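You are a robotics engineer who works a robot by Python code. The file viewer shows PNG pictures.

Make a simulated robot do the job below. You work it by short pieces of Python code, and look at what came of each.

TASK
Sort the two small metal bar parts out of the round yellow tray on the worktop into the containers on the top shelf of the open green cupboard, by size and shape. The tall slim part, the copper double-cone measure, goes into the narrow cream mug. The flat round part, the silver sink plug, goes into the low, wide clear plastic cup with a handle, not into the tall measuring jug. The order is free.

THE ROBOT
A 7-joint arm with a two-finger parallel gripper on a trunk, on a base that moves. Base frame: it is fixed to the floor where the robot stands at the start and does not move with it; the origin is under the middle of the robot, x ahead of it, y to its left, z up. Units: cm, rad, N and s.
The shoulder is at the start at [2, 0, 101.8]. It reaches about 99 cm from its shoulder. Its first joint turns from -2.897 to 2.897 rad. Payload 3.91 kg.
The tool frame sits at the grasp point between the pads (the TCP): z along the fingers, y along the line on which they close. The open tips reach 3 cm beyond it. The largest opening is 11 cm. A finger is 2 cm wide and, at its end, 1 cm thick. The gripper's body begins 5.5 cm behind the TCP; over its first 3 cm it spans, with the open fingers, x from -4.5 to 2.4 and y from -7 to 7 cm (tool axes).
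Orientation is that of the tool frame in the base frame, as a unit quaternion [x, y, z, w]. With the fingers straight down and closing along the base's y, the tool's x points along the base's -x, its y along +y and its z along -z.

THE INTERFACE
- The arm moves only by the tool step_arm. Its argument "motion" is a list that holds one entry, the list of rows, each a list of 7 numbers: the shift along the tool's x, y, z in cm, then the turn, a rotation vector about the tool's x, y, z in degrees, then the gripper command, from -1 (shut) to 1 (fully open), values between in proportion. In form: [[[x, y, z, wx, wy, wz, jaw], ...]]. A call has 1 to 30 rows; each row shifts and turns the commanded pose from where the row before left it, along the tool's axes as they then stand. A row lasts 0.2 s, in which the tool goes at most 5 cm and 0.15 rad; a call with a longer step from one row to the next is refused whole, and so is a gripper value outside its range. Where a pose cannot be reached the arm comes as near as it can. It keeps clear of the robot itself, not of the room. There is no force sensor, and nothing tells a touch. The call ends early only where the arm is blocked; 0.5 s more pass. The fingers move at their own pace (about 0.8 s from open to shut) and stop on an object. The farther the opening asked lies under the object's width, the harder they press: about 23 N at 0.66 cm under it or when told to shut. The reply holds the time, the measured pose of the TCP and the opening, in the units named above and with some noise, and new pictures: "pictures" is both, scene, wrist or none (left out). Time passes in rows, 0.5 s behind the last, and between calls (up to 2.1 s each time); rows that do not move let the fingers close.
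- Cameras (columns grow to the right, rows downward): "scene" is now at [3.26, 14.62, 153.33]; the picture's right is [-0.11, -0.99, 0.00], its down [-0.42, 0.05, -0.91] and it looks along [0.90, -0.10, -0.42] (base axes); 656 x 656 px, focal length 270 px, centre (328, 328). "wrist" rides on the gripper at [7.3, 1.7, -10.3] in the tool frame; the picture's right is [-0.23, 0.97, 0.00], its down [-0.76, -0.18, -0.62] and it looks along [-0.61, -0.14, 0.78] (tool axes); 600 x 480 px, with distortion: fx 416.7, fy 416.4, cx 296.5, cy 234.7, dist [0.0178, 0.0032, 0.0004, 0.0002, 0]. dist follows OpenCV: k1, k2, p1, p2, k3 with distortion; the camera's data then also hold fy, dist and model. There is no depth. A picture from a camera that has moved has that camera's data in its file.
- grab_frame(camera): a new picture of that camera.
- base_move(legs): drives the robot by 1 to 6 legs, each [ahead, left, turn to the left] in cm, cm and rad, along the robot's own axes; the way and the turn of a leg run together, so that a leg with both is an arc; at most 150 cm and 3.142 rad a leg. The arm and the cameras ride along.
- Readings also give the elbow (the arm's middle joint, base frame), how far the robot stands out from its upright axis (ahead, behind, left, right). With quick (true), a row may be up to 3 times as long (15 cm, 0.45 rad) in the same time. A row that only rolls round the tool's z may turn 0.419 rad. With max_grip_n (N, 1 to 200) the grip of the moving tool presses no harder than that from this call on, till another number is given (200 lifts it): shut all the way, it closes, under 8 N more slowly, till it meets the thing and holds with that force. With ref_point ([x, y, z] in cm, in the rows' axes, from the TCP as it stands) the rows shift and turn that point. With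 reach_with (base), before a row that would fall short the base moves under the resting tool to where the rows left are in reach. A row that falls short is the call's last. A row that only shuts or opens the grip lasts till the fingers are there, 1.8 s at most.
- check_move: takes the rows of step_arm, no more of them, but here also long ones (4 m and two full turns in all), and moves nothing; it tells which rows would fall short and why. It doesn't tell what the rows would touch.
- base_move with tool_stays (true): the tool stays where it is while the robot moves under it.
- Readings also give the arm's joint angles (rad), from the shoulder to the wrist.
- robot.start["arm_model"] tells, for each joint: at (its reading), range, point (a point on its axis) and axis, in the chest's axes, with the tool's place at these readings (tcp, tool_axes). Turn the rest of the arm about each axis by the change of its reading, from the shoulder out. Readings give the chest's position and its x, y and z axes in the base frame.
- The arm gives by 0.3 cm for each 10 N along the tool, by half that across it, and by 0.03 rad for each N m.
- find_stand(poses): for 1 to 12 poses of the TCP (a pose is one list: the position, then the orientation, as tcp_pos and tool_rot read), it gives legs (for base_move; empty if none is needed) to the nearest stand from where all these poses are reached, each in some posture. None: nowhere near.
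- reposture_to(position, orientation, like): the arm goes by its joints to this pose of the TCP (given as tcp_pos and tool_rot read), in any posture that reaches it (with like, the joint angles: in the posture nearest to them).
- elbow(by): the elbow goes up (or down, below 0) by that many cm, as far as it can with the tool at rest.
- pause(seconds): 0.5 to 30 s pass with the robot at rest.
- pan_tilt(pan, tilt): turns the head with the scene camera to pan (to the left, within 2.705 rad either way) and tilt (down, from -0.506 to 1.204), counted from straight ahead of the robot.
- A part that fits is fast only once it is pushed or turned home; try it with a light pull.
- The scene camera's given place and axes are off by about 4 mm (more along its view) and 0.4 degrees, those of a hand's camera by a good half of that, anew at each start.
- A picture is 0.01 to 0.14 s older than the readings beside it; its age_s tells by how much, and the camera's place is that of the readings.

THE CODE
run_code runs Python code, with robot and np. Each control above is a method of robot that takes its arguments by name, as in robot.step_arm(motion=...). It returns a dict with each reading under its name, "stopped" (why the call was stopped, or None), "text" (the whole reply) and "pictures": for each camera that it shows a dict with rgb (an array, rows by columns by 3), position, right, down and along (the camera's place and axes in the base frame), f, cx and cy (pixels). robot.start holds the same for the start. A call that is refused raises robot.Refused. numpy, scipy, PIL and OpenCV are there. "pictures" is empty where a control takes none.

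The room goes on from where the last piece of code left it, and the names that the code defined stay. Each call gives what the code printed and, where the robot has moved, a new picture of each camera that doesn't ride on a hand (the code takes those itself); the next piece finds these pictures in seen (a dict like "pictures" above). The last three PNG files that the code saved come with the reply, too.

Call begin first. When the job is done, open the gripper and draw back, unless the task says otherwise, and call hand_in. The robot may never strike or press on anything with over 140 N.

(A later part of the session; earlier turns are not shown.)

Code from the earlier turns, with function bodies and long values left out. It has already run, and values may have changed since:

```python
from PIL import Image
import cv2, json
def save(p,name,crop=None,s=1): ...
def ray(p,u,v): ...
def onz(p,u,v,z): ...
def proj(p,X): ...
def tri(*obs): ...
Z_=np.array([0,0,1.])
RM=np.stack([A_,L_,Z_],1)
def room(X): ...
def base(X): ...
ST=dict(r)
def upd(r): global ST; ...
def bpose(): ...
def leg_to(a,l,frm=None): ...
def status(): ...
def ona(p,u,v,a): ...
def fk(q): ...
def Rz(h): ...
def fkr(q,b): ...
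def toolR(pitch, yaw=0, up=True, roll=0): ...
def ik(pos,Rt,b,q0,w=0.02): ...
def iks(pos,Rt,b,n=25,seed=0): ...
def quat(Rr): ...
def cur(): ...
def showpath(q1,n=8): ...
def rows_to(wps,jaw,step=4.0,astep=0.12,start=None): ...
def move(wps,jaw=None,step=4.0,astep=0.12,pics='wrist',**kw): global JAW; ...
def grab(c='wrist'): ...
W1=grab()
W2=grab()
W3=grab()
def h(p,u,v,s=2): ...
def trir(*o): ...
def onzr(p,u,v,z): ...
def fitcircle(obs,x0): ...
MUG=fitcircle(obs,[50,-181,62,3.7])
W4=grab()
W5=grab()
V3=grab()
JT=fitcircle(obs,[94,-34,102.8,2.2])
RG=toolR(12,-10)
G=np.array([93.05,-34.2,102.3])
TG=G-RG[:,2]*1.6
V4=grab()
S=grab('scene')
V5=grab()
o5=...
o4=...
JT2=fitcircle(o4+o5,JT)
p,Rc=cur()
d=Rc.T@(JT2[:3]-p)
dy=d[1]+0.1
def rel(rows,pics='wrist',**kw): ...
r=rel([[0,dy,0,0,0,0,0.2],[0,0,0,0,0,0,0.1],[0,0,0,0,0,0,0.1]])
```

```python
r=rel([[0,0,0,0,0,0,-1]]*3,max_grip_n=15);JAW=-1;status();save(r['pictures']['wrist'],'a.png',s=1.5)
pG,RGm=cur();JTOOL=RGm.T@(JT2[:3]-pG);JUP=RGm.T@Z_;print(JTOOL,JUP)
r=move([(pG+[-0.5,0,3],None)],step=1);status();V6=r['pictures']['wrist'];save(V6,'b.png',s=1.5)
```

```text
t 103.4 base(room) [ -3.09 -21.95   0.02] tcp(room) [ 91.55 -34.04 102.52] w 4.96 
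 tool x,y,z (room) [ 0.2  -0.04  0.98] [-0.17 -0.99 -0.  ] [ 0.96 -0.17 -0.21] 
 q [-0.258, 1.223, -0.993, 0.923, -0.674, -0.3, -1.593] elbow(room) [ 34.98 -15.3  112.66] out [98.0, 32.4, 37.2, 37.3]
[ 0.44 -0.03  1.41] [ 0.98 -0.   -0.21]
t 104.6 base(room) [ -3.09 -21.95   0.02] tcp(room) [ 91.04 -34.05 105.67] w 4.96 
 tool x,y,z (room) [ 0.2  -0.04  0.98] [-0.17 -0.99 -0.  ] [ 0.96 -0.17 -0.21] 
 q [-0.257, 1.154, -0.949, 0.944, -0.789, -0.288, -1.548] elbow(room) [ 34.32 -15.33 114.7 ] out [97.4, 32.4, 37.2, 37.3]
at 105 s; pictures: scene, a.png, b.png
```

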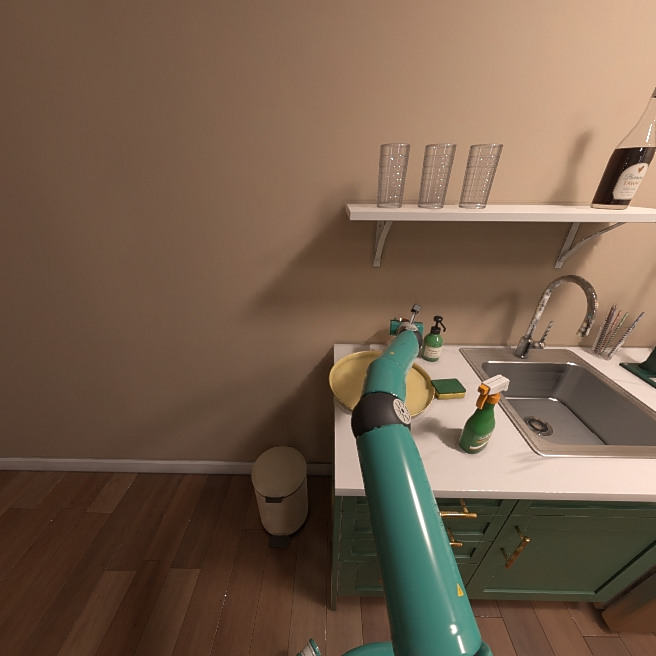

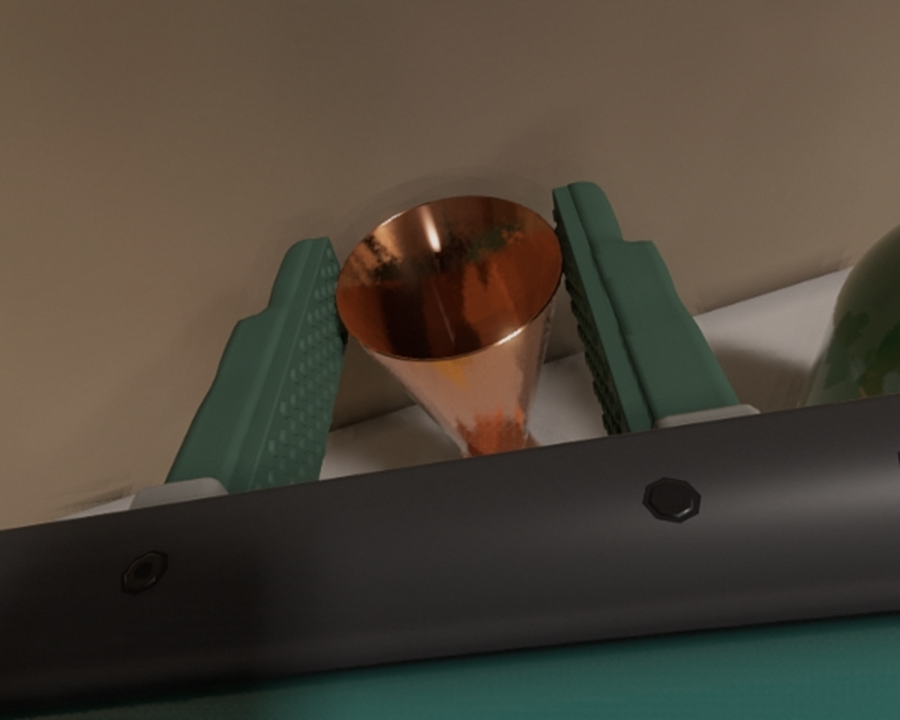

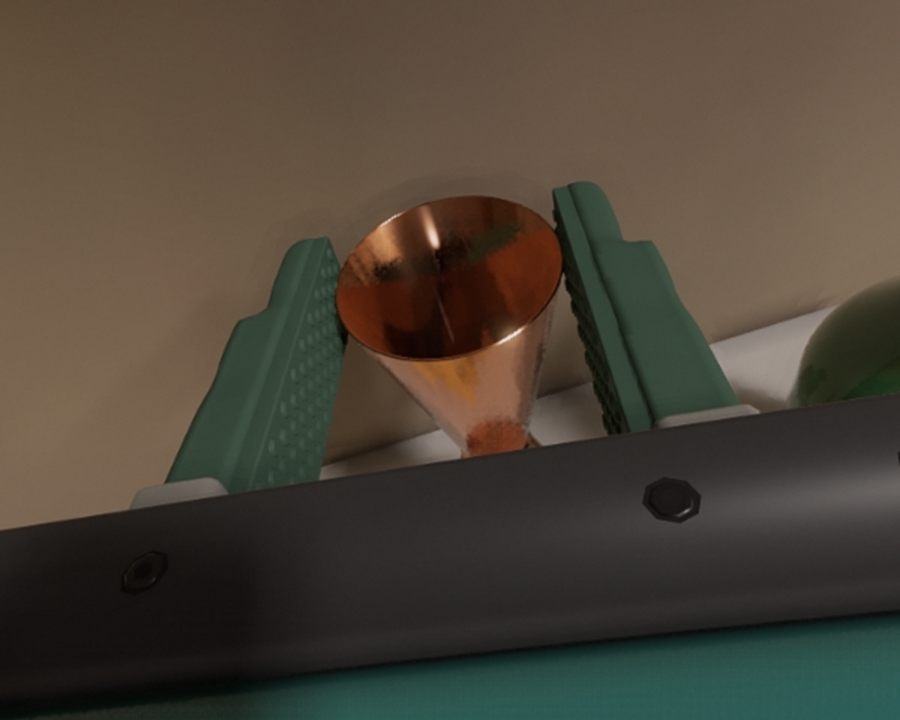

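```python
r=move([((82,-31,111),None),((55,-24,112),toolR(12,0))],step=3);status()
upd(robot.base_move(legs=[leg_to(-52,-25)]));status()
print('handle top',trir(h(W2,518,430),h(W1,360,283),h(W5,549,582),h(W4,488,612)))
print('handle out',trir(h(W2,556,495),h(W1,396,350),h(W3,330,515)))
upd(robot.base_move(legs=[leg_to(-54,-165)]));status()
upd(robot.pan_tilt(pan=-0.25,tilt=0.75))
save(grab(),'a.png',s=1.5)
```

```text
t 108.1 base(room) [ -3.09 -21.95   0.02] tcp(room) [ 55.02 -24.61 111.95] w 4.96 
 tool x,y,z (room) [ 0.21 -0.    0.98] [ 0.   -1.   -0.01] [ 0.98  0.   -0.21] 
 q [-1.377, 0.632, -1.724, 2.313, -0.623, -0.778, -2.07] elbow(room) [  7.15  -1.12 132.79] out [61.0, 32.4, 37.2, 37.3]
t 115.2 base(room) [-50.32 -24.76   0.02] tcp(room) [  7.18 -27.16 111.99] w 4.96 
 tool x,y,z (room) [ 0.21 -0.    0.98] [ 0.01 -1.   -0.01] [ 0.98  0.01 -0.21] 
 q [-1.375, 0.632, -1.723, 2.311, -0.623, -0.778, -2.068] elbow(room) [-40.88  -3.94 132.64] out [61.0, 31.1, 37.0, 37.3]
handle top (array([  50.79, -185.12,   60.58]), [0.06, 0.2, 0.08, 0.16])
handle out (array([  50.2 , -185.84,   56.97]), [0.2, 0.4, 0.58])
t 133.1 base(room) [ -52.14 -163.29    0.05] tcp(room) [   5.88 -163.92  112.02] w 4.96 
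 tool x,y,z (room) [0.21 0.   0.98] [ 0.04 -1.   -0.01] [ 0.98  0.04 -0.21] 
 q [-1.375, 0.632, -1.721, 2.311, -0.623, -0.78, -2.068] elbow(room) [ -42.99 -142.36  132.78] out [61.0, 32.7, 37.2, 37.3]
at 134 s; pictures: scene, a.png
```

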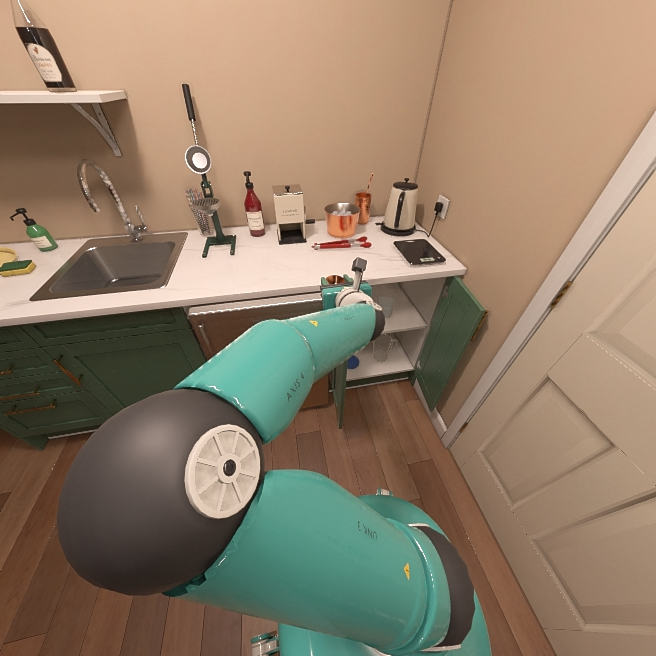

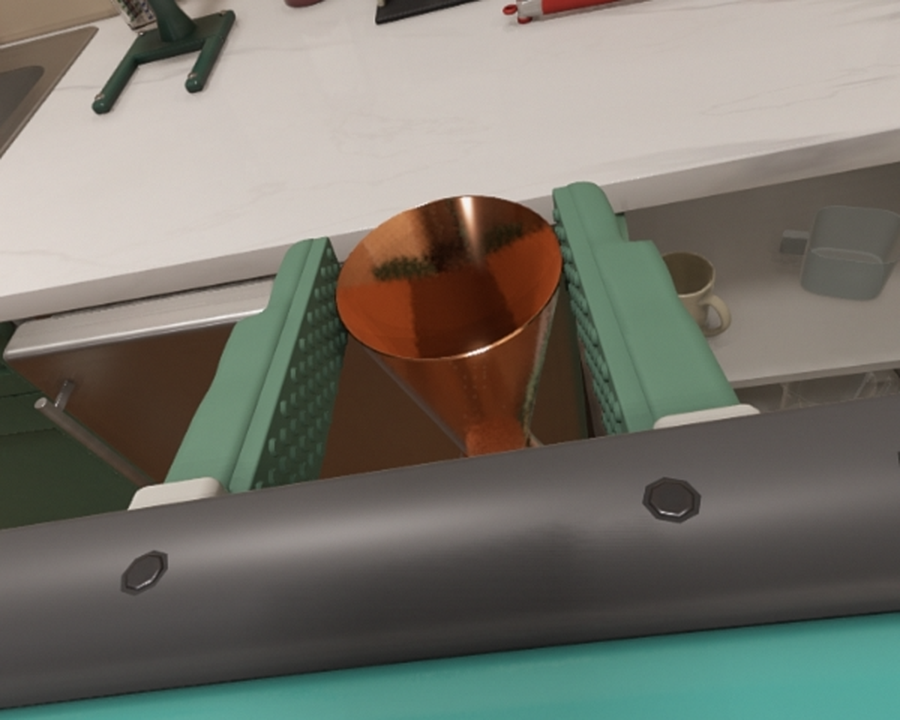

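```python
BOX={'top':([37.0,-230,88],[100,0,91.5]),'rail':([39.5,-226,86],[50,-171,88]),'sideL':([39.5,-173.5,0],[100,-171,88]),'doorL':([13.5,-172.3,8],[40,-168.5,88]),'sideR':([13,-230,0],[100,-223.3,88]),'wall':([-200,-240,0],[100,-226.5,250]),'shelf':([42.5,-224,50.5],[100,-173,52.9])}
def dbox(X,b):
    lo,hi=np.array(b[0]),np.array(b[1]);return np.linalg.norm(np.maximum(0,np.maximum(lo-X,X-hi)),axis=-1)
def clear(q,b,boxes=None,n=5):
    t,Rt,P=fkr(q,b);s=np.linspace(0,1,25)[:,None]
    hb=np.array([[x,y,z] for x in (-4.5,-1,2.4) for y in (-7,0,7) for z in (-5.5,-8.5,-11.5)])
    parts={'upper':(P[1]+(P[3]-P[1])*s,6.5),'fore':(P[3]+(P[5]-P[3])*s,5.8-1.3*s[:,0]),'wrist':(P[5]+(t-Rt[:,2]*12-P[5])*s,4.5),'hand':(t+hb@Rt.T,0),'cam':((t+Rt@[8.0,1.9,-11.4])[None],2.6)}
    out=[]
    for k,(X,rr) in parts.items():
        for nb,bx in (boxes or BOX).items(): out.append((round(float(np.min(dbox(X,bx)-rr)),1),k,nb))
    return sorted(out)[:n]
def nowclear(): print(' clear',clear(ST['joint angles'],bpose()))
upd(robot.base_move(legs=[leg_to(-52,-183),[0,0,-0.04]]));status();nowclear()
r=move([((8,-194,100),toolR(12,0)),((12,-194,77),toolR(12,5))],step=3);status();nowclear()
save(r['pictures']['wrist'],'a.png',s=1.5)
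qq=np.array(ST['joint angles'])
for bb in [(-35,-184,0),(-28,-184,0),(-22,-184,0)]:
  for yaw in (10,15,20):
    Rm=toolR(12,yaw);q=qq
    for z in (74.6,64.7):
        pos=np.array([54.45,-182.25,z])-Rm@JTOOL
        q,e=ik(pos,Rm,bb,q);print(bb,yaw,z,round(e,2),q,clear(q,bb,n=3))
```

```text
t 138.4 base(room) [ -52.06 -183.01    0.01] tcp(room) [   5.95 -185.7   111.99] w 4.96 
 tool x,y,z (room) [ 0.21 -0.01  0.98] [-0.   -1.   -0.01] [ 0.98  0.   -0.21] 
 q [-1.375, 0.634, -1.723, 2.311, -0.623, -0.778, -2.068] elbow(room) [ -42.21 -161.93  132.69] out [61.0, 33.3, 37.3, 37.3]
 clear [(25.8, 'hand', 'doorL'), (31.0, 'wrist', 'doorL'), (33.6, 'hand', 'wall'), (36.1, 'cam', 'wall'), (36.2, 'fore', 'wall')]
t 141.4 base(room) [ -52.05 -183.04    0.01] tcp(room) [  12.09 -193.79   77.02] w 4.96 
 tool x,y,z (room) [0.21 0.02 0.98] [ 0.09 -1.   -0.  ] [ 0.97  0.08 -0.21] 
 q [-0.503, 1.326, -0.859, 2.011, -0.051, -1.391, -2.299] elbow(room) [ -15.89 -166.95  108.64] out [67.3, 33.3, 37.3, 37.3]
 clear [(16.6, 'hand', 'doorL'), (21.7, 'wrist', 'doorL'), (22.6, 'hand', 'sideR'), (22.7, 'fore', 'doorL'), (24.0, 'cam', 'doorL')]
(-35, -184, 0) 10 74.6 0.0 [-0.4   1.52 -0.82  1.13 -0.05 -0.78 -2.28] [(-1.3, 'cam', 'rail'), (0.7, 'cam', 'top'), (1.3, 'fore', 'doorL')]
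(-35, -184, 0) 10 64.7 0.0 [-0.32  1.73 -0.78  0.87  0.09 -0.74 -2.4 ] [(0.7, 'fore', 'doorL'), (3.0, 'hand', 'sideL'), (5.3, 'hand', 'doorL')]
(-35, -184, 0) 15 74.6 0.0 [-0.38  1.53 -0.84  1.1  -0.14 -0.85 -2.21] [(-1.3, 'cam', 'rail'), (0.7, 'cam', 'top'), (2.2, 'fore', 'doorL')]
(-35, -184, 0) 15 64.7 0.0 [-0.28  1.74 -0.8   0.84 -0.02 -0.8  -2.33] [(2.0, 'fore', 'doorL'), (3.7, 'hand', 'sideL'), (5.4, 'upper', 'doorL')]
(-35, -184, 0) 20 74.6 0.0 [-0.35  1.56 -0.87  1.06 -0.21 -0.93 -2.16] [(-1.3, 'cam', 'rail'), (0.7, 'cam', 'top'), (3.0, 'fore', 'doorL')]
(-35, -184, 0) 20 64.7 0.0 [-0.24  1.76 -0.82  0.79 -0.11 -0.85 -2.26] [(3.4, 'fore', 'doorL'), (4.4, 'hand', 'sideL'), (5.7, 'upper', 'doorL')]
(-28, -184, 0) 10 74.6 0.0 [-0.52  1.43 -0.8   1.45 -0.02 -0.96 -2.32] [(-1.3, 'cam', 'rail'), (0.6, 'fore', 'doorL'), (0.7, 'cam', 'top')]
(-28, -184, 0) 10 64.7 0.0 [-0.45  1.63 -0.75  1.25  0.11 -0.96 -2.41] [(-3.1, 'fore', 'doorL'), (3.0, 'hand', 'sideL'), (3.2, 'upper', 'doorL')]
(-28, -184, 0) 15 74.6 0.0 [-0.49  1.44 -0.82  1.43 -0.1  -1.04 -2.27] [(-1.3, 'cam', 'rail'), (0.7, 'cam', 'top'), (1.5, 'fore', 'doorL')]
(-28, -184, 0) 15 64.7 0.0 [-0.42  1.64 -0.76  1.23  0.02 -1.02 -2.36] [(-2.2, 'fore', 'doorL'), (2.7, 'upper', 'doorL'), (3.7, 'hand', 'sideL')]
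(-28, -184, 0) 20 74.6 0.0 [-0.46  1.47 -0.85  1.4  -0.18 -1.11 -2.23] [(-1.3, 'cam', 'rail'), (0.7, 'cam', 'top'), (2.3, 'fore', 'doorL')]
(-28, -184, 0) 20 64.7 0.0 [-0.39  1.66 -0.78  1.2  -0.07 -1.08 -2.32] [(-1.4, 'fore', 'doorL'), (2.0, 'upper', 'doorL'), (4.4, 'hand', 'sideL')]
(-22, -184, 0) 10 74.6 0.0 [-0.59  1.37 -0.79  1.68  0.01 -1.1  -2.35] [(-1.3, 'cam', 'rail'), (0.3, 'fore', 'doorL'), (0.7, 'cam', 'top')]
(-22, -184, 0) 10 64.7 0.0 [-0.53  1.57 -0.72  1.49  0.13 -1.11 -2.43] [(-4.0, 'fore', 'doorL'), (3.0, 'hand', 'sideL'), (4.3, 'upper', 'doorL')]
(-22, -184, 0) 15 74.6 0.0 [-0.57  1.39 -0.81  1.66 -0.07 -1.17 -2.31] [(-1.3, 'cam', 'rail'), (0.7, 'cam', 'top'), (1.2, 'fore', 'doorL')]
(-22, -184, 0) 15 64.7 0.0 [-0.5   1.59 -0.73  1.47  0.04 -1.17 -2.39] [(-3.1, 'fore', 'doorL'), (3.7, 'hand', 'sideL'), (3.8, 'upper', 'doorL')]
(-22, -184, 0) 20 74.6 0.0 [-0.54  1.41 -0.83  1.63 -0.15 -1.25 -2.28] [(-1.3, 'cam', 'rail'), (0.7, 'cam', 'top'), (1.9, 'fore', 'doorL')]
(-22, -184, 0) 20 64.7 0.0 [-0.47  1.6  -0.75  1.45 -0.04 -1.24 -2.36] [(-2.3, 'fore', 'doorL'), (3.2, 'upper', 'doorL'), (4.4, 'hand', 'sideL')]
at 141 s; pictures: scene, a.png
```

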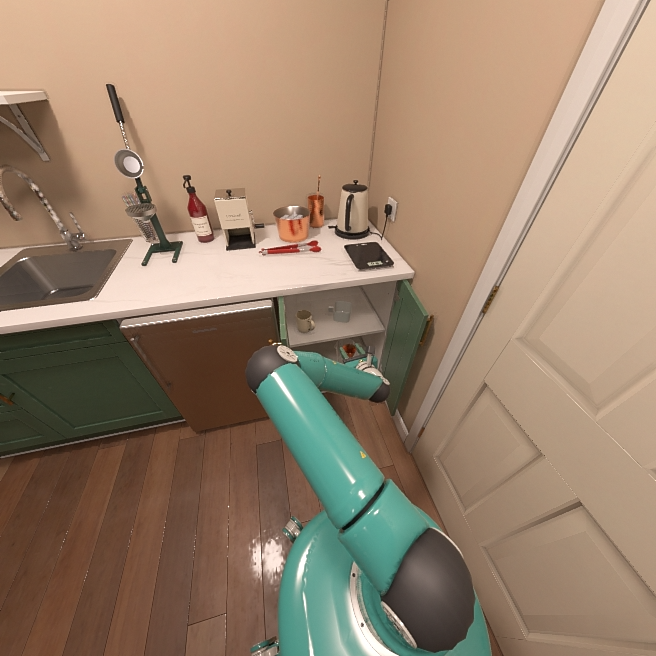

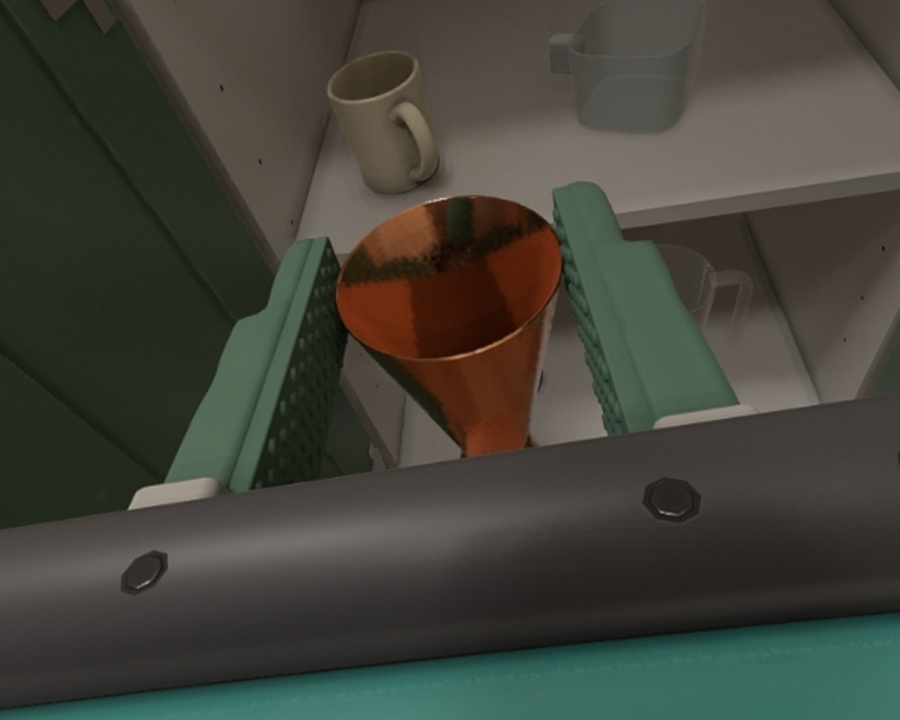

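```python
JBOT=JTOOL-JUP*11.32
MC=np.array([54.45,-182.25])
def pose_bot(X,pit,yaw):
    Rm=toolR(pit,yaw);return np.array(X,float)-Rm@JBOT,Rm
for bb in [(-36,-185,0),(-33,-185,0)]:
  for yaw in (20,25,30):
    q=qq
    for X,pit in [((44,-187,63.8),-3),((*MC,63.8),-3),((*MC,61),0),((*MC,58.5),10),((*MC,53.4),12)]:
        pos,Rm=pose_bot(X,pit,yaw)
        q,e=ik(pos,Rm,bb,q);print(bb,yaw,X[2],round(e,2),q,clear(q,bb,n=3))
```

```text
(-36, -185, 0) 20 63.8 0.0 [-0.4   1.52 -0.78  1.49  0.03 -1.46 -2.36] [(4.9, 'fore', 'doorL'), (7.3, 'cam', 'top'), (8.3, 'cam', 'rail')]
(-36, -185, 0) 20 63.8 0.0 [-0.32  1.61 -0.78  1.06  0.05 -1.14 -2.39] [(1.8, 'cam', 'rail'), (3.1, 'fore', 'doorL'), (3.8, 'cam', 'top')]
(-36, -185, 0) 20 61 0.0 [-0.3   1.65 -0.78  0.99  0.02 -1.08 -2.38] [(3.2, 'fore', 'doorL'), (3.8, 'cam', 'rail'), (5.3, 'hand', 'sideL')]
(-36, -185, 0) 20 58.5 0.0 [-0.29  1.66 -0.81  0.9  -0.13 -0.89 -2.26] [(3.2, 'fore', 'doorL'), (3.9, 'cam', 'rail'), (4.5, 'hand', 'sideL')]
(-36, -185, 0) 20 53.4 0.0 [-0.22  1.78 -0.81  0.71 -0.12 -0.8  -2.27] [(4.3, 'hand', 'sideL'), (4.9, 'fore', 'doorL'), (7.3, 'hand', 'doorL')]
(-36, -185, 0) 25 63.8 0.0 [-0.36  1.54 -0.81  1.45 -0.03 -1.52 -2.33] [(5.7, 'fore', 'doorL'), (6.7, 'cam', 'top'), (7.7, 'cam', 'rail')]
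(-36, -185, 0) 25 63.8 0.0 [-0.28  1.64 -0.8   0.99 -0.03 -1.19 -2.33] [(1.8, 'cam', 'rail'), (3.8, 'cam', 'top'), (4.4, 'fore', 'doorL')]
(-36, -185, 0) 25 61 0.0 [-0.26  1.68 -0.81  0.92 -0.05 -1.13 -2.32] [(3.8, 'cam', 'rail'), (4.6, 'fore', 'doorL'), (5.8, 'cam', 'top')]
(-36, -185, 0) 25 58.5 0.0 [-0.25  1.69 -0.86  0.84 -0.19 -0.95 -2.19] [(3.9, 'cam', 'rail'), (4.5, 'fore', 'doorL'), (5.3, 'hand', 'sideL')]
(-36, -185, 0) 25 53.4 0.0 [-0.18  1.81 -0.86  0.63 -0.2  -0.85 -2.2 ] [(5.1, 'hand', 'sideL'), (6.7, 'fore', 'doorL'), (8.1, 'hand', 'doorL')]
(-36, -185, 0) 30 63.8 0.0 [-0.32  1.57 -0.83  1.39 -0.1  -1.58 -2.29] [(6.2, 'cam', 'top'), (6.4, 'fore', 'doorL'), (7.0, 'cam', 'rail')]
(-36, -185, 0) 30 63.8 0.0 [-0.23  1.67 -0.83  0.92 -0.09 -1.23 -2.27] [(1.8, 'cam', 'rail'), (3.8, 'cam', 'top'), (5.8, 'fore', 'doorL')]
(-36, -185, 0) 30 61 0.0 [-0.21  1.71 -0.84  0.84 -0.12 -1.17 -2.26] [(3.8, 'cam', 'rail'), (5.8, 'cam', 'top'), (6.1, 'fore', 'doorL')]
(-36, -185, 0) 30 58.5 0.0 [-0.21  1.73 -0.9   0.75 -0.25 -1.   -2.13] [(3.9, 'cam', 'rail'), (5.9, 'cam', 'top'), (6.0, 'fore', 'doorL')]
(-36, -185, 0) 30 53.4 0.0 [-0.1   1.86 -0.91  0.49 -0.26 -0.87 -2.13] [(5.9, 'hand', 'sideL'), (8.4, 'hand', 'shelf'), (8.6, 'cam', 'rail')]
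(-33, -185, 0) 20 63.8 0.0 [-0.42  1.5  -0.78  1.6   0.04 -1.54 -2.37] [(3.7, 'fore', 'doorL'), (7.3, 'cam', 'top'), (8.3, 'cam', 'rail')]
(-33, -185, 0) 20 63.8 0.0 [-0.37  1.57 -0.77  1.21  0.05 -1.23 -2.39] [(1.8, 'cam', 'rail'), (1.9, 'fore', 'doorL'), (3.8, 'cam', 'top')]
(-33, -185, 0) 20 61 0.0 [-0.36  1.61 -0.77  1.15  0.03 -1.17 -2.39] [(1.5, 'fore', 'doorL'), (3.8, 'cam', 'rail'), (5.3, 'hand', 'sideL')]
(-33, -185, 0) 20 58.5 0.0 [-0.35  1.61 -0.8   1.08 -0.11 -0.99 -2.29] [(1.6, 'fore', 'doorL'), (3.9, 'cam', 'rail'), (4.5, 'hand', 'sideL')]
(-33, -185, 0) 20 53.4 0.0 [-0.3   1.71 -0.79  0.94 -0.1  -0.92 -2.3 ] [(1.8, 'fore', 'doorL'), (4.3, 'hand', 'sideL'), (4.3, 'upper', 'doorL')]
(-33, -185, 0) 25 63.8 0.0 [-0.39  1.53 -0.8   1.56 -0.03 -1.59 -2.34] [(4.4, 'fore', 'doorL'), (6.7, 'cam', 'top'), (7.7, 'cam', 'rail')]
(-33, -185, 0) 25 63.8 0.0 [-0.33  1.59 -0.79  1.16 -0.02 -1.29 -2.34] [(1.8, 'cam', 'rail'), (2.9, 'fore', 'doorL'), (3.8, 'cam', 'top')]
(-33, -185, 0) 25 61 0.0 [-0.32  1.63 -0.8   1.1  -0.04 -1.23 -2.33] [(2.6, 'fore', 'doorL'), (3.8, 'cam', 'rail'), (5.6, 'upper', 'doorL')]
(-33, -185, 0) 25 58.5 0.0 [-0.32  1.64 -0.84  1.03 -0.18 -1.05 -2.23] [(2.4, 'fore', 'doorL'), (3.9, 'cam', 'rail'), (5.3, 'hand', 'sideL')]
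(-33, -185, 0) 25 53.4 0.0 [-0.27  1.74 -0.83  0.88 -0.17 -0.98 -2.24] [(2.9, 'fore', 'doorL'), (4.4, 'upper', 'doorL'), (5.1, 'hand', 'sideL')]
(-33, -185, 0) 30 63.8 0.0 [-0.36  1.55 -0.83  1.5  -0.09 -1.65 -2.31] [(5.1, 'fore', 'doorL'), (6.2, 'cam', 'top'), (7.0, 'cam', 'rail')]
(-33, -185, 0) 30 63.8 0.0 [-0.29  1.62 -0.82  1.09 -0.09 -1.33 -2.29] [(1.8, 'cam', 'rail'), (3.8, 'cam', 'top'), (3.9, 'fore', 'doorL')]
(-33, -185, 0) 30 61 0.0 [-0.28  1.66 -0.83  1.03 -0.1  -1.28 -2.28] [(3.7, 'fore', 'doorL'), (3.8, 'cam', 'rail'), (5.4, 'upper', 'doorL')]
(-33, -185, 0) 30 58.5 0.0 [-0.29  1.67 -0.88  0.97 -0.23 -1.11 -2.18] [(3.3, 'fore', 'doorL'), (3.9, 'cam', 'rail'), (5.2, 'upper', 'doorL')]
(-33, -185, 0) 30 53.4 0.0 [-0.23  1.78 -0.87  0.8  -0.23 -1.03 -2.19] [(4.4, 'fore', 'doorL'), (5.0, 'upper', 'doorL'), (5.9, 'hand', 'sideL')]
at 141 s; pictures: none, as the robot has not moved
```

```python
upd(robot.base_move(legs=[leg_to(-36,-185)]));status();nowclear()
YAW=26
r=move([pose_bot((34,-192,64),-3,YAW)],step=2.5,astep=0.08);status();nowclear()
U0=r['pictures']['wrist'];save(U0,'a.png',s=2)
def drawcirc(p,circs,name,s=2,crop=None):
    im=np.ascontiguousarray(np.array(Image.fromarray(p['rgb']).resize((p['rgb'].shape[1]*s,p['rgb'].shape[0]*s),Image.LANCZOS)))
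    t=np.linspace(0,2*np.pi,40)
    for c in circs:
        if len(np.shape(c))==1: C=np.c_[c[0]+c[3]*np.cos(t),c[1]+c[3]*np.sin(t),np.full_like(t,c[2])]
        else: C=np.array(c)
        for u,v in (proj(p,C@RM.T)+0.5)*s-0.5: cv2.circle(im,(int(round(u)),int(round(v))),1,(0,255,255),-1)
    save(im,name,crop)
drawcirc(U0,[MUG],'a.png')
```

```text
t 144.6 base(room) [ -36.45 -185.08    0.01] tcp(room) [  27.99 -195.86   77.  ] w 4.96 
 tool x,y,z (room) [0.21 0.02 0.98] [ 0.09 -1.   -0.  ] [ 0.97  0.08 -0.21] 
 q [-0.503, 1.325, -0.859, 2.012, -0.052, -1.391, -2.297] elbow(room) [   0.33 -168.99  108.6 ] out [67.3, 32.5, 37.2, 37.3]
 clear [(11.2, 'fore', 'doorL'), (15.7, 'hand', 'top'), (16.2, 'cam', 'top'), (17.2, 'hand', 'rail'), (17.4, 'hand', 'doorL')]
t 146.2 base(room) [ -36.44 -185.07    0.01] tcp(room) [  30.08 -193.95   74.33] w 4.96 
 tool x,y,z (room) [-0.05 -0.02  1.  ] [ 0.44 -0.9   0.  ] [0.9  0.44 0.05] 
 q [-0.339, 1.532, -0.829, 1.726, -0.063, -1.808, -2.325] elbow(room) [   2.98 -174.57  100.5 ] out [70.3, 32.5, 37.2, 37.3]
 clear [(8.8, 'fore', 'doorL'), (10.5, 'upper', 'doorL'), (14.8, 'hand', 'top'), (15.2, 'hand', 'rail'), (15.6, 'cam', 'top')]
at 146 s; pictures: scene, a.png
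```

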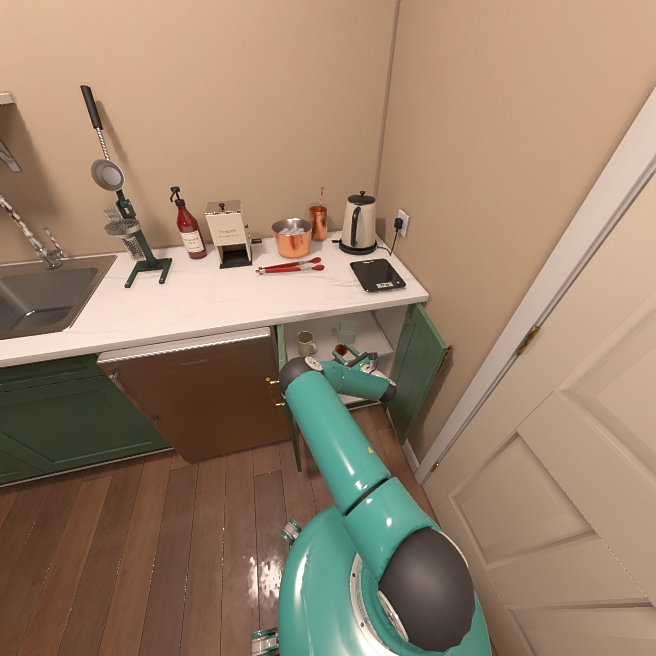

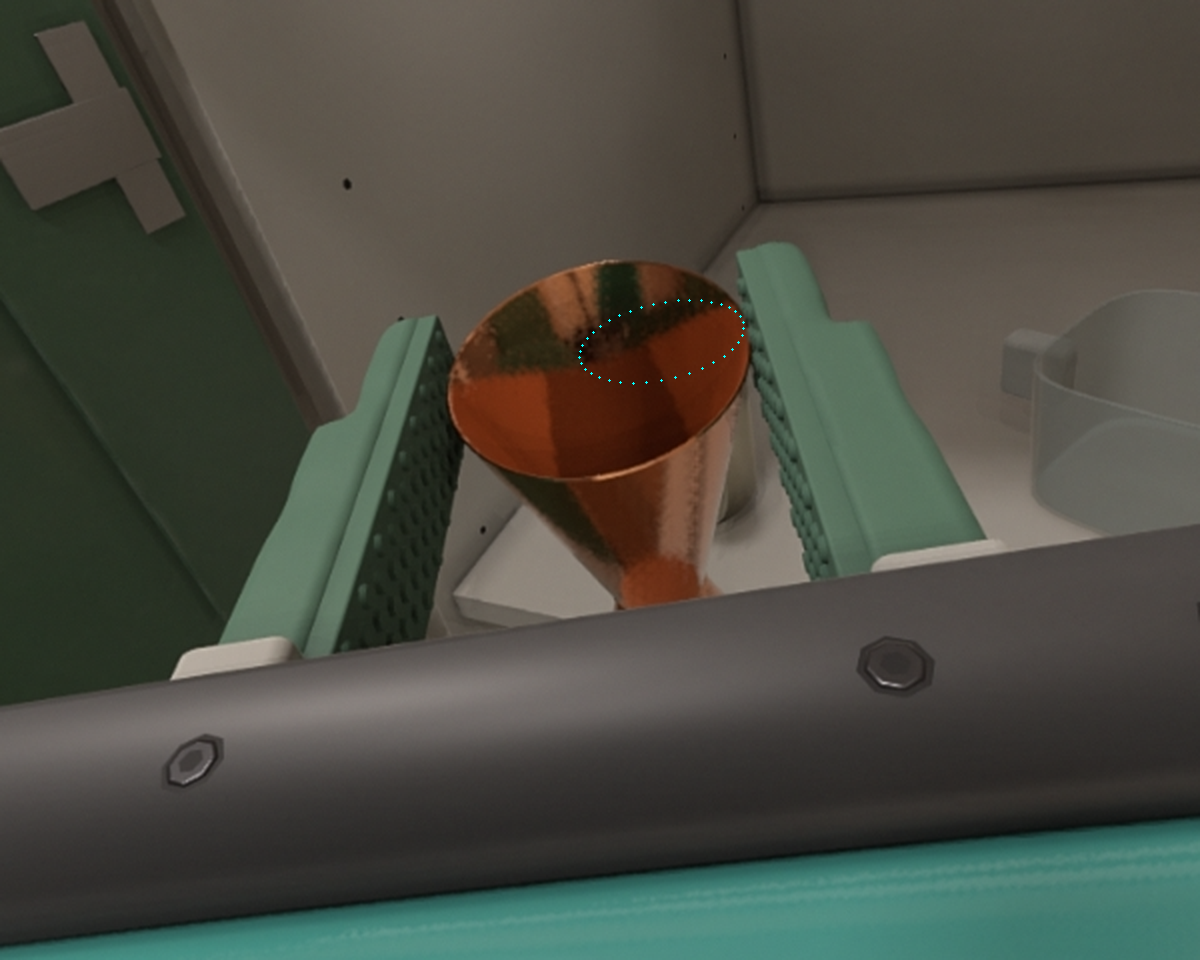

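```python
r=move([((32,-193,71.5),toolR(14,YAW))],step=2.5,astep=0.08);status();nowclear()
U1=grab();drawcirc(U1,[MUG],'a.png',s=4,crop=(900,100,1700,700))
drawcirc(U1,[MUG],'b.png')
```

```text
t 147.5 base(room) [ -36.45 -185.08    0.01] tcp(room) [  31.93 -192.81   71.64] w 4.96 
 tool x,y,z (room) [0.21 0.1  0.97] [ 0.44 -0.9  -0.  ] [ 0.87  0.43 -0.24] 
 q [-0.417, 1.531, -0.922, 1.723, -0.239, -1.571, -2.238] elbow(room) [   1.94 -171.99  101.02] out [72.3, 32.5, 37.2, 37.3]
 clear [(8.0, 'fore', 'doorL'), (11.1, 'upper', 'doorL'), (11.5, 'cam', 'top'), (13.3, 'cam', 'rail'), (14.1, 'hand', 'rail')]
at 147 s; pictures: scene, a.png, b.png
```

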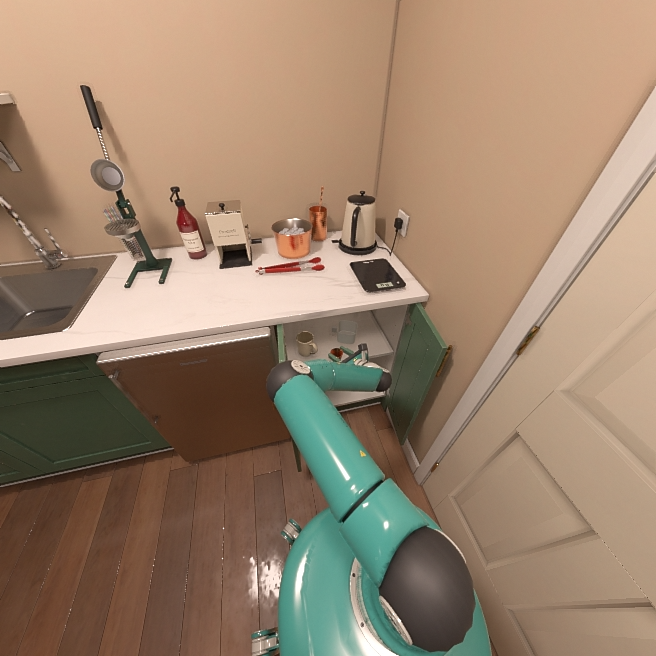

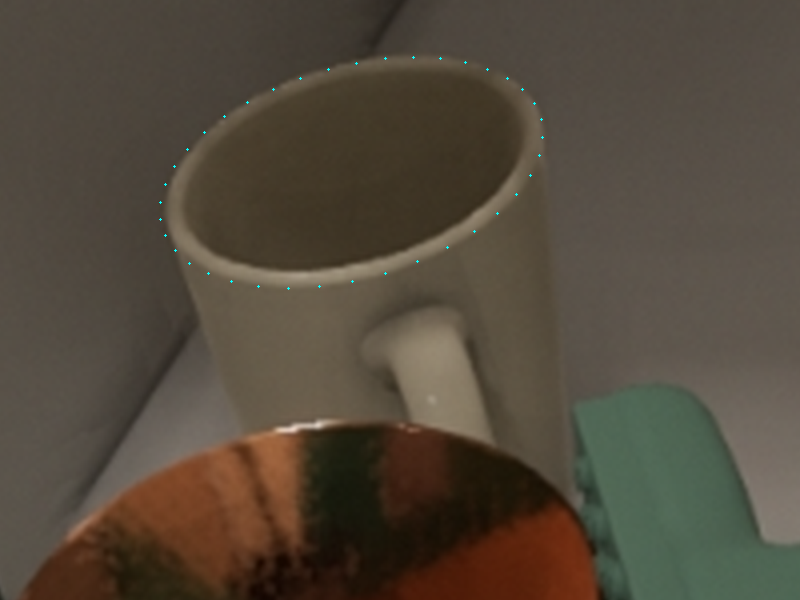

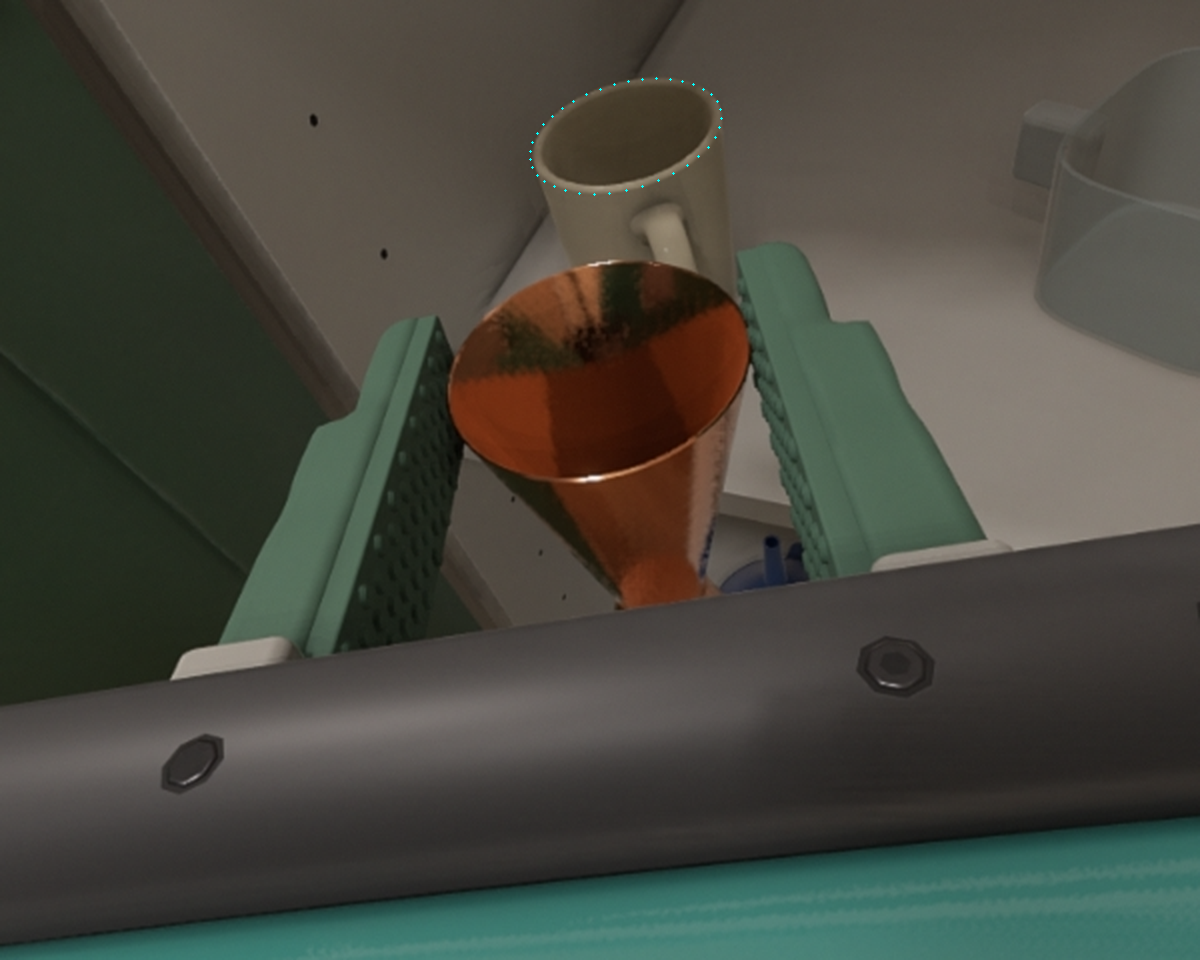

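```python
MC=np.array([54.42,-182.3])
def jstat():
    p,Rc=cur();print(' foot',p+Rc@JBOT,'top',p+Rc@JTOOL)
r=move([pose_bot((36,-191.3,64),-4,YAW),pose_bot((48,-185.4,63.9),-4,YAW)],step=2,astep=0.08);status();nowclear();jstat()
drawcirc(grab(),[MUG],'a.png')
S=grab('scene');save(S,'b.png',(260,290,420,420),6)
```

```text
t 150.2 base(room) [ -36.45 -185.08    0.01] tcp(room) [  44.09 -187.52   73.88] w 4.96 
 tool x,y,z (room) [-0.06 -0.02  1.  ] [ 0.44 -0.9   0.  ] [0.9  0.44 0.07] 
 q [-0.311, 1.588, -0.812, 1.274, -0.03, -1.426, -2.325] elbow(room) [   2.83 -175.47   98.38] out [84.3, 32.5, 37.2, 37.3]
 clear [(4.9, 'cam', 'rail'), (5.0, 'cam', 'top'), (5.6, 'fore', 'doorL'), (9.1, 'upper', 'doorL'), (10.0, 'hand', 'rail')]
 foot [  48.12 -185.62   63.52] top [  45.32 -186.89   74.42]
at 150 s; pictures: scene, a.png, b.png
```

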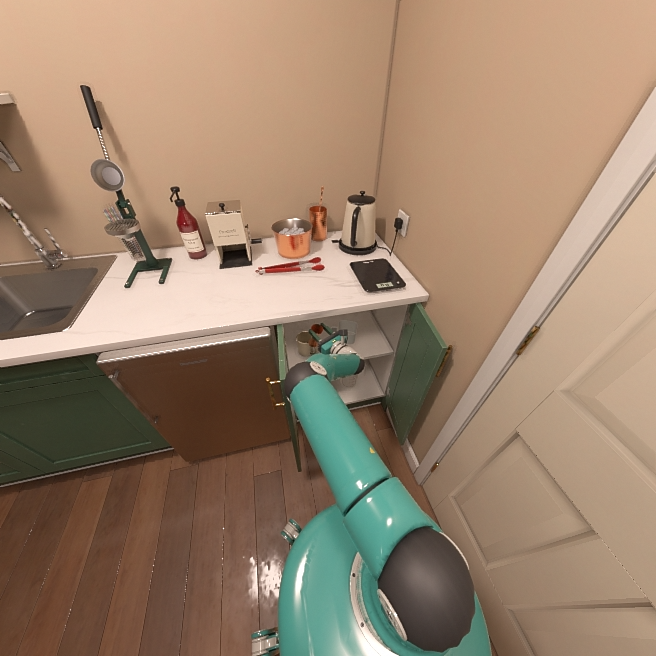

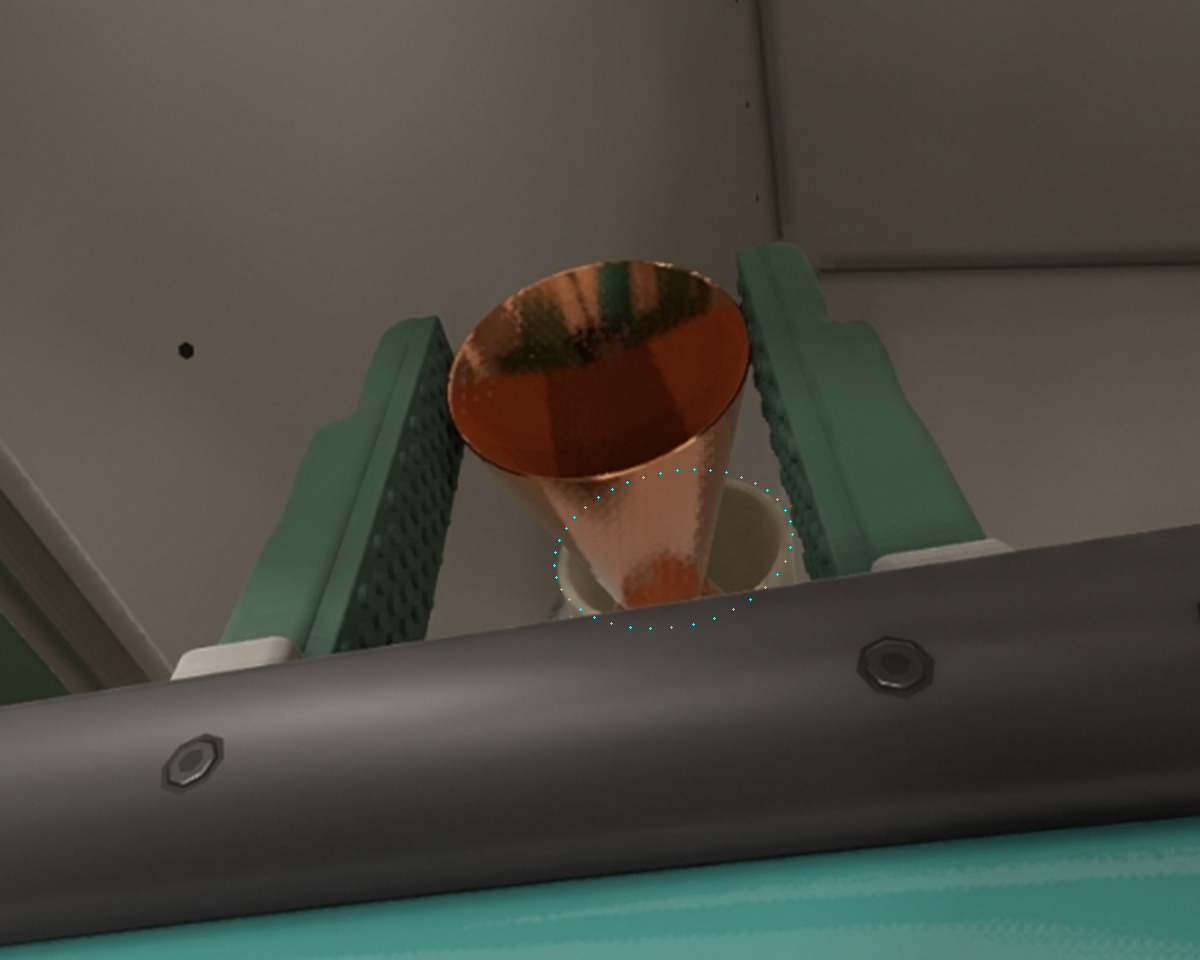

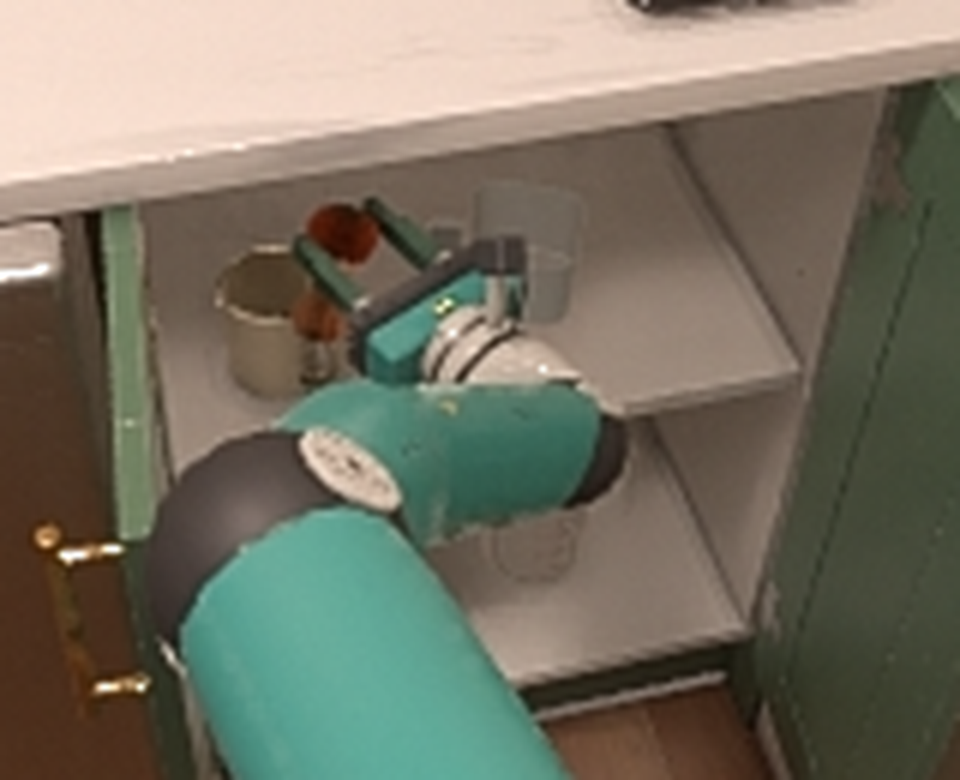

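```python
r=move([pose_bot((48.5,-185.2,63.9),-4,YAW),pose_bot((*MC,63.8),-4,YAW)],step=1.5,astep=0.08)
upd(robot.pause(seconds=0.5));status();nowclear();jstat()
drawcirc(grab(),[MUG],'a.png')
S=grab('scene');save(S,'b.png',(260,290,420,420),6)
```

```text
t 152.4 base(room) [ -36.45 -185.08    0.01] tcp(room) [  50.38 -184.2    74.44] w 4.96 
 tool x,y,z (room) [-0.06 -0.03  1.  ] [ 0.44 -0.9  -0.  ] [0.89 0.44 0.07] 
 q [-0.255, 1.644, -0.81, 0.984, -0.031, -1.223, -2.314] elbow(room) [   3.14 -177.76   96.37] out [90.6, 32.5, 37.2, 37.3]
 clear [(1.8, 'cam', 'rail'), (3.8, 'cam', 'top'), (5.1, 'fore', 'doorL'), (7.2, 'hand', 'sideL'), (7.9, 'wrist', 'rail')]
 foot [  54.41 -182.17   64.11] top [  51.59 -183.56   74.98]
at 152 s; pictures: scene, a.png, b.png
```

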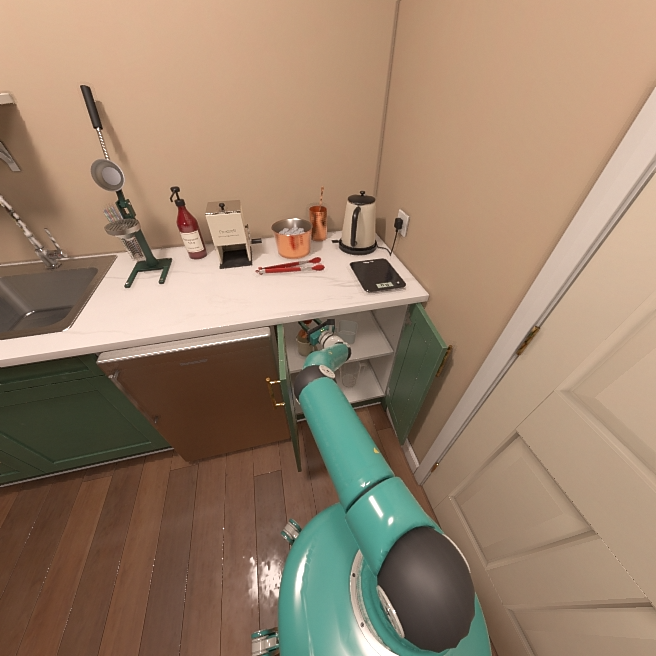

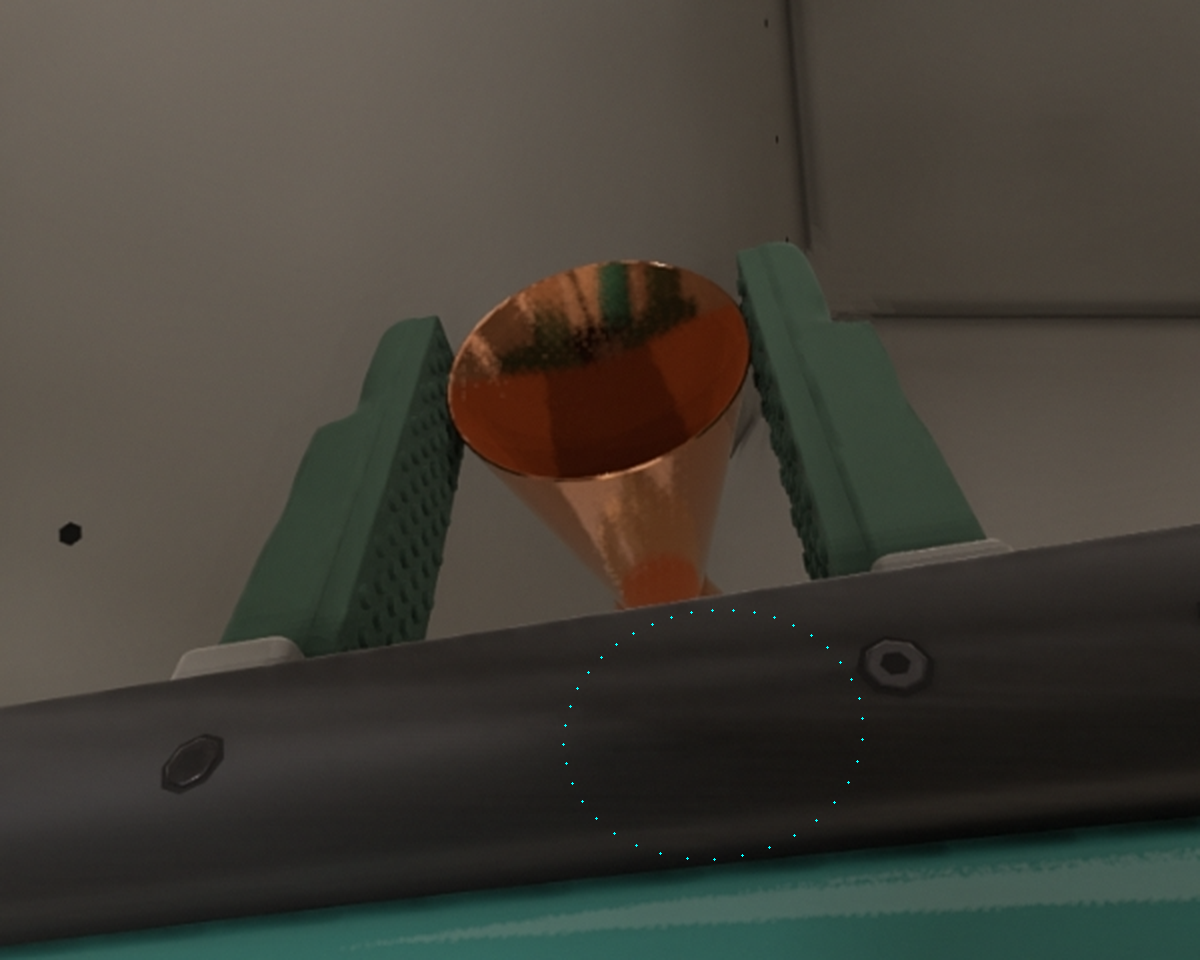

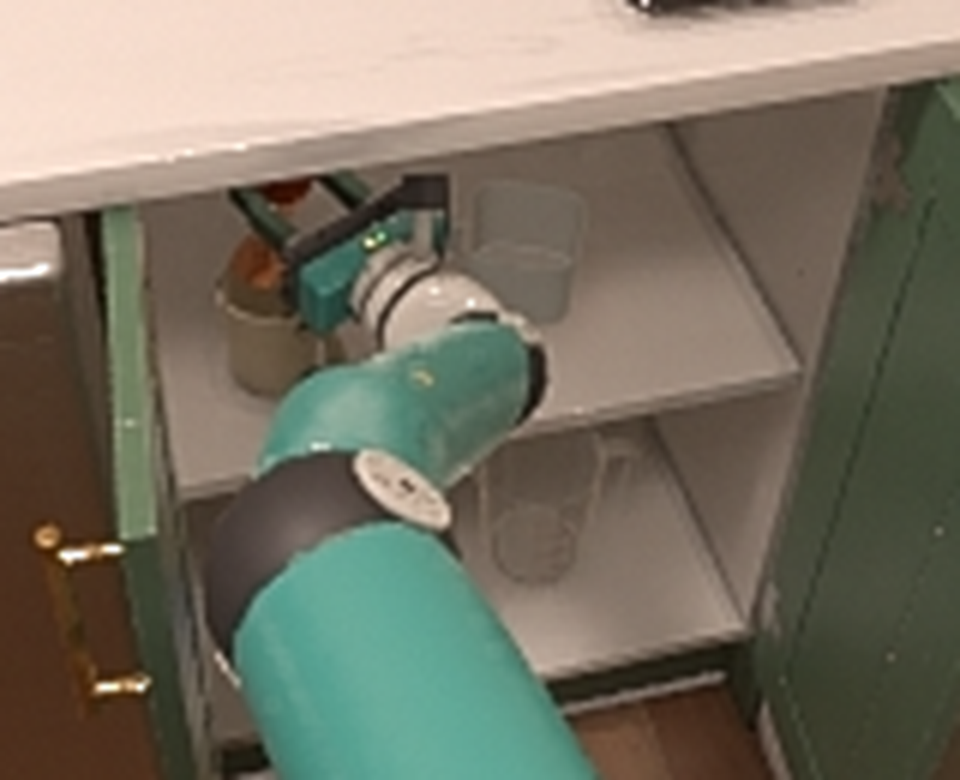

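```python
r=move([pose_bot((*MC,61),-1,YAW),pose_bot((*MC,58.5),9,YAW),pose_bot((*MC,57),12,YAW),pose_bot((*MC,55),12,YAW)],step=1.0,astep=0.04)
upd(robot.pause(seconds=0.5));status();nowclear();jstat()
U2=grab();drawcirc(U2,[MUG],'a.png')
S=grab('scene');save(S,'b.png',(260,290,420,420),6)
```

```text
t 155.7 base(room) [ -36.45 -185.08    0.01] tcp(room) [  52.92 -182.88   66.2 ] w 4.96 
 tool x,y,z (room) [0.19 0.09 0.98] [ 0.44 -0.9  -0.  ] [ 0.88  0.43 -0.21] 
 q [-0.185, 1.777, -0.867, 0.691, -0.22, -0.89, -2.169] elbow(room) [   2.55 -180.49   91.52] out [93.4, 32.5, 37.2, 37.3]
 clear [(5.8, 'hand', 'sideL'), (6.5, 'fore', 'doorL'), (7.1, 'cam', 'rail'), (8.3, 'upper', 'doorL'), (8.5, 'hand', 'doorL')]
 foot [  54.21 -182.21   55.02] top [  54.23 -182.21   66.34]
at 156 s; pictures: scene, a.png, b.png
```

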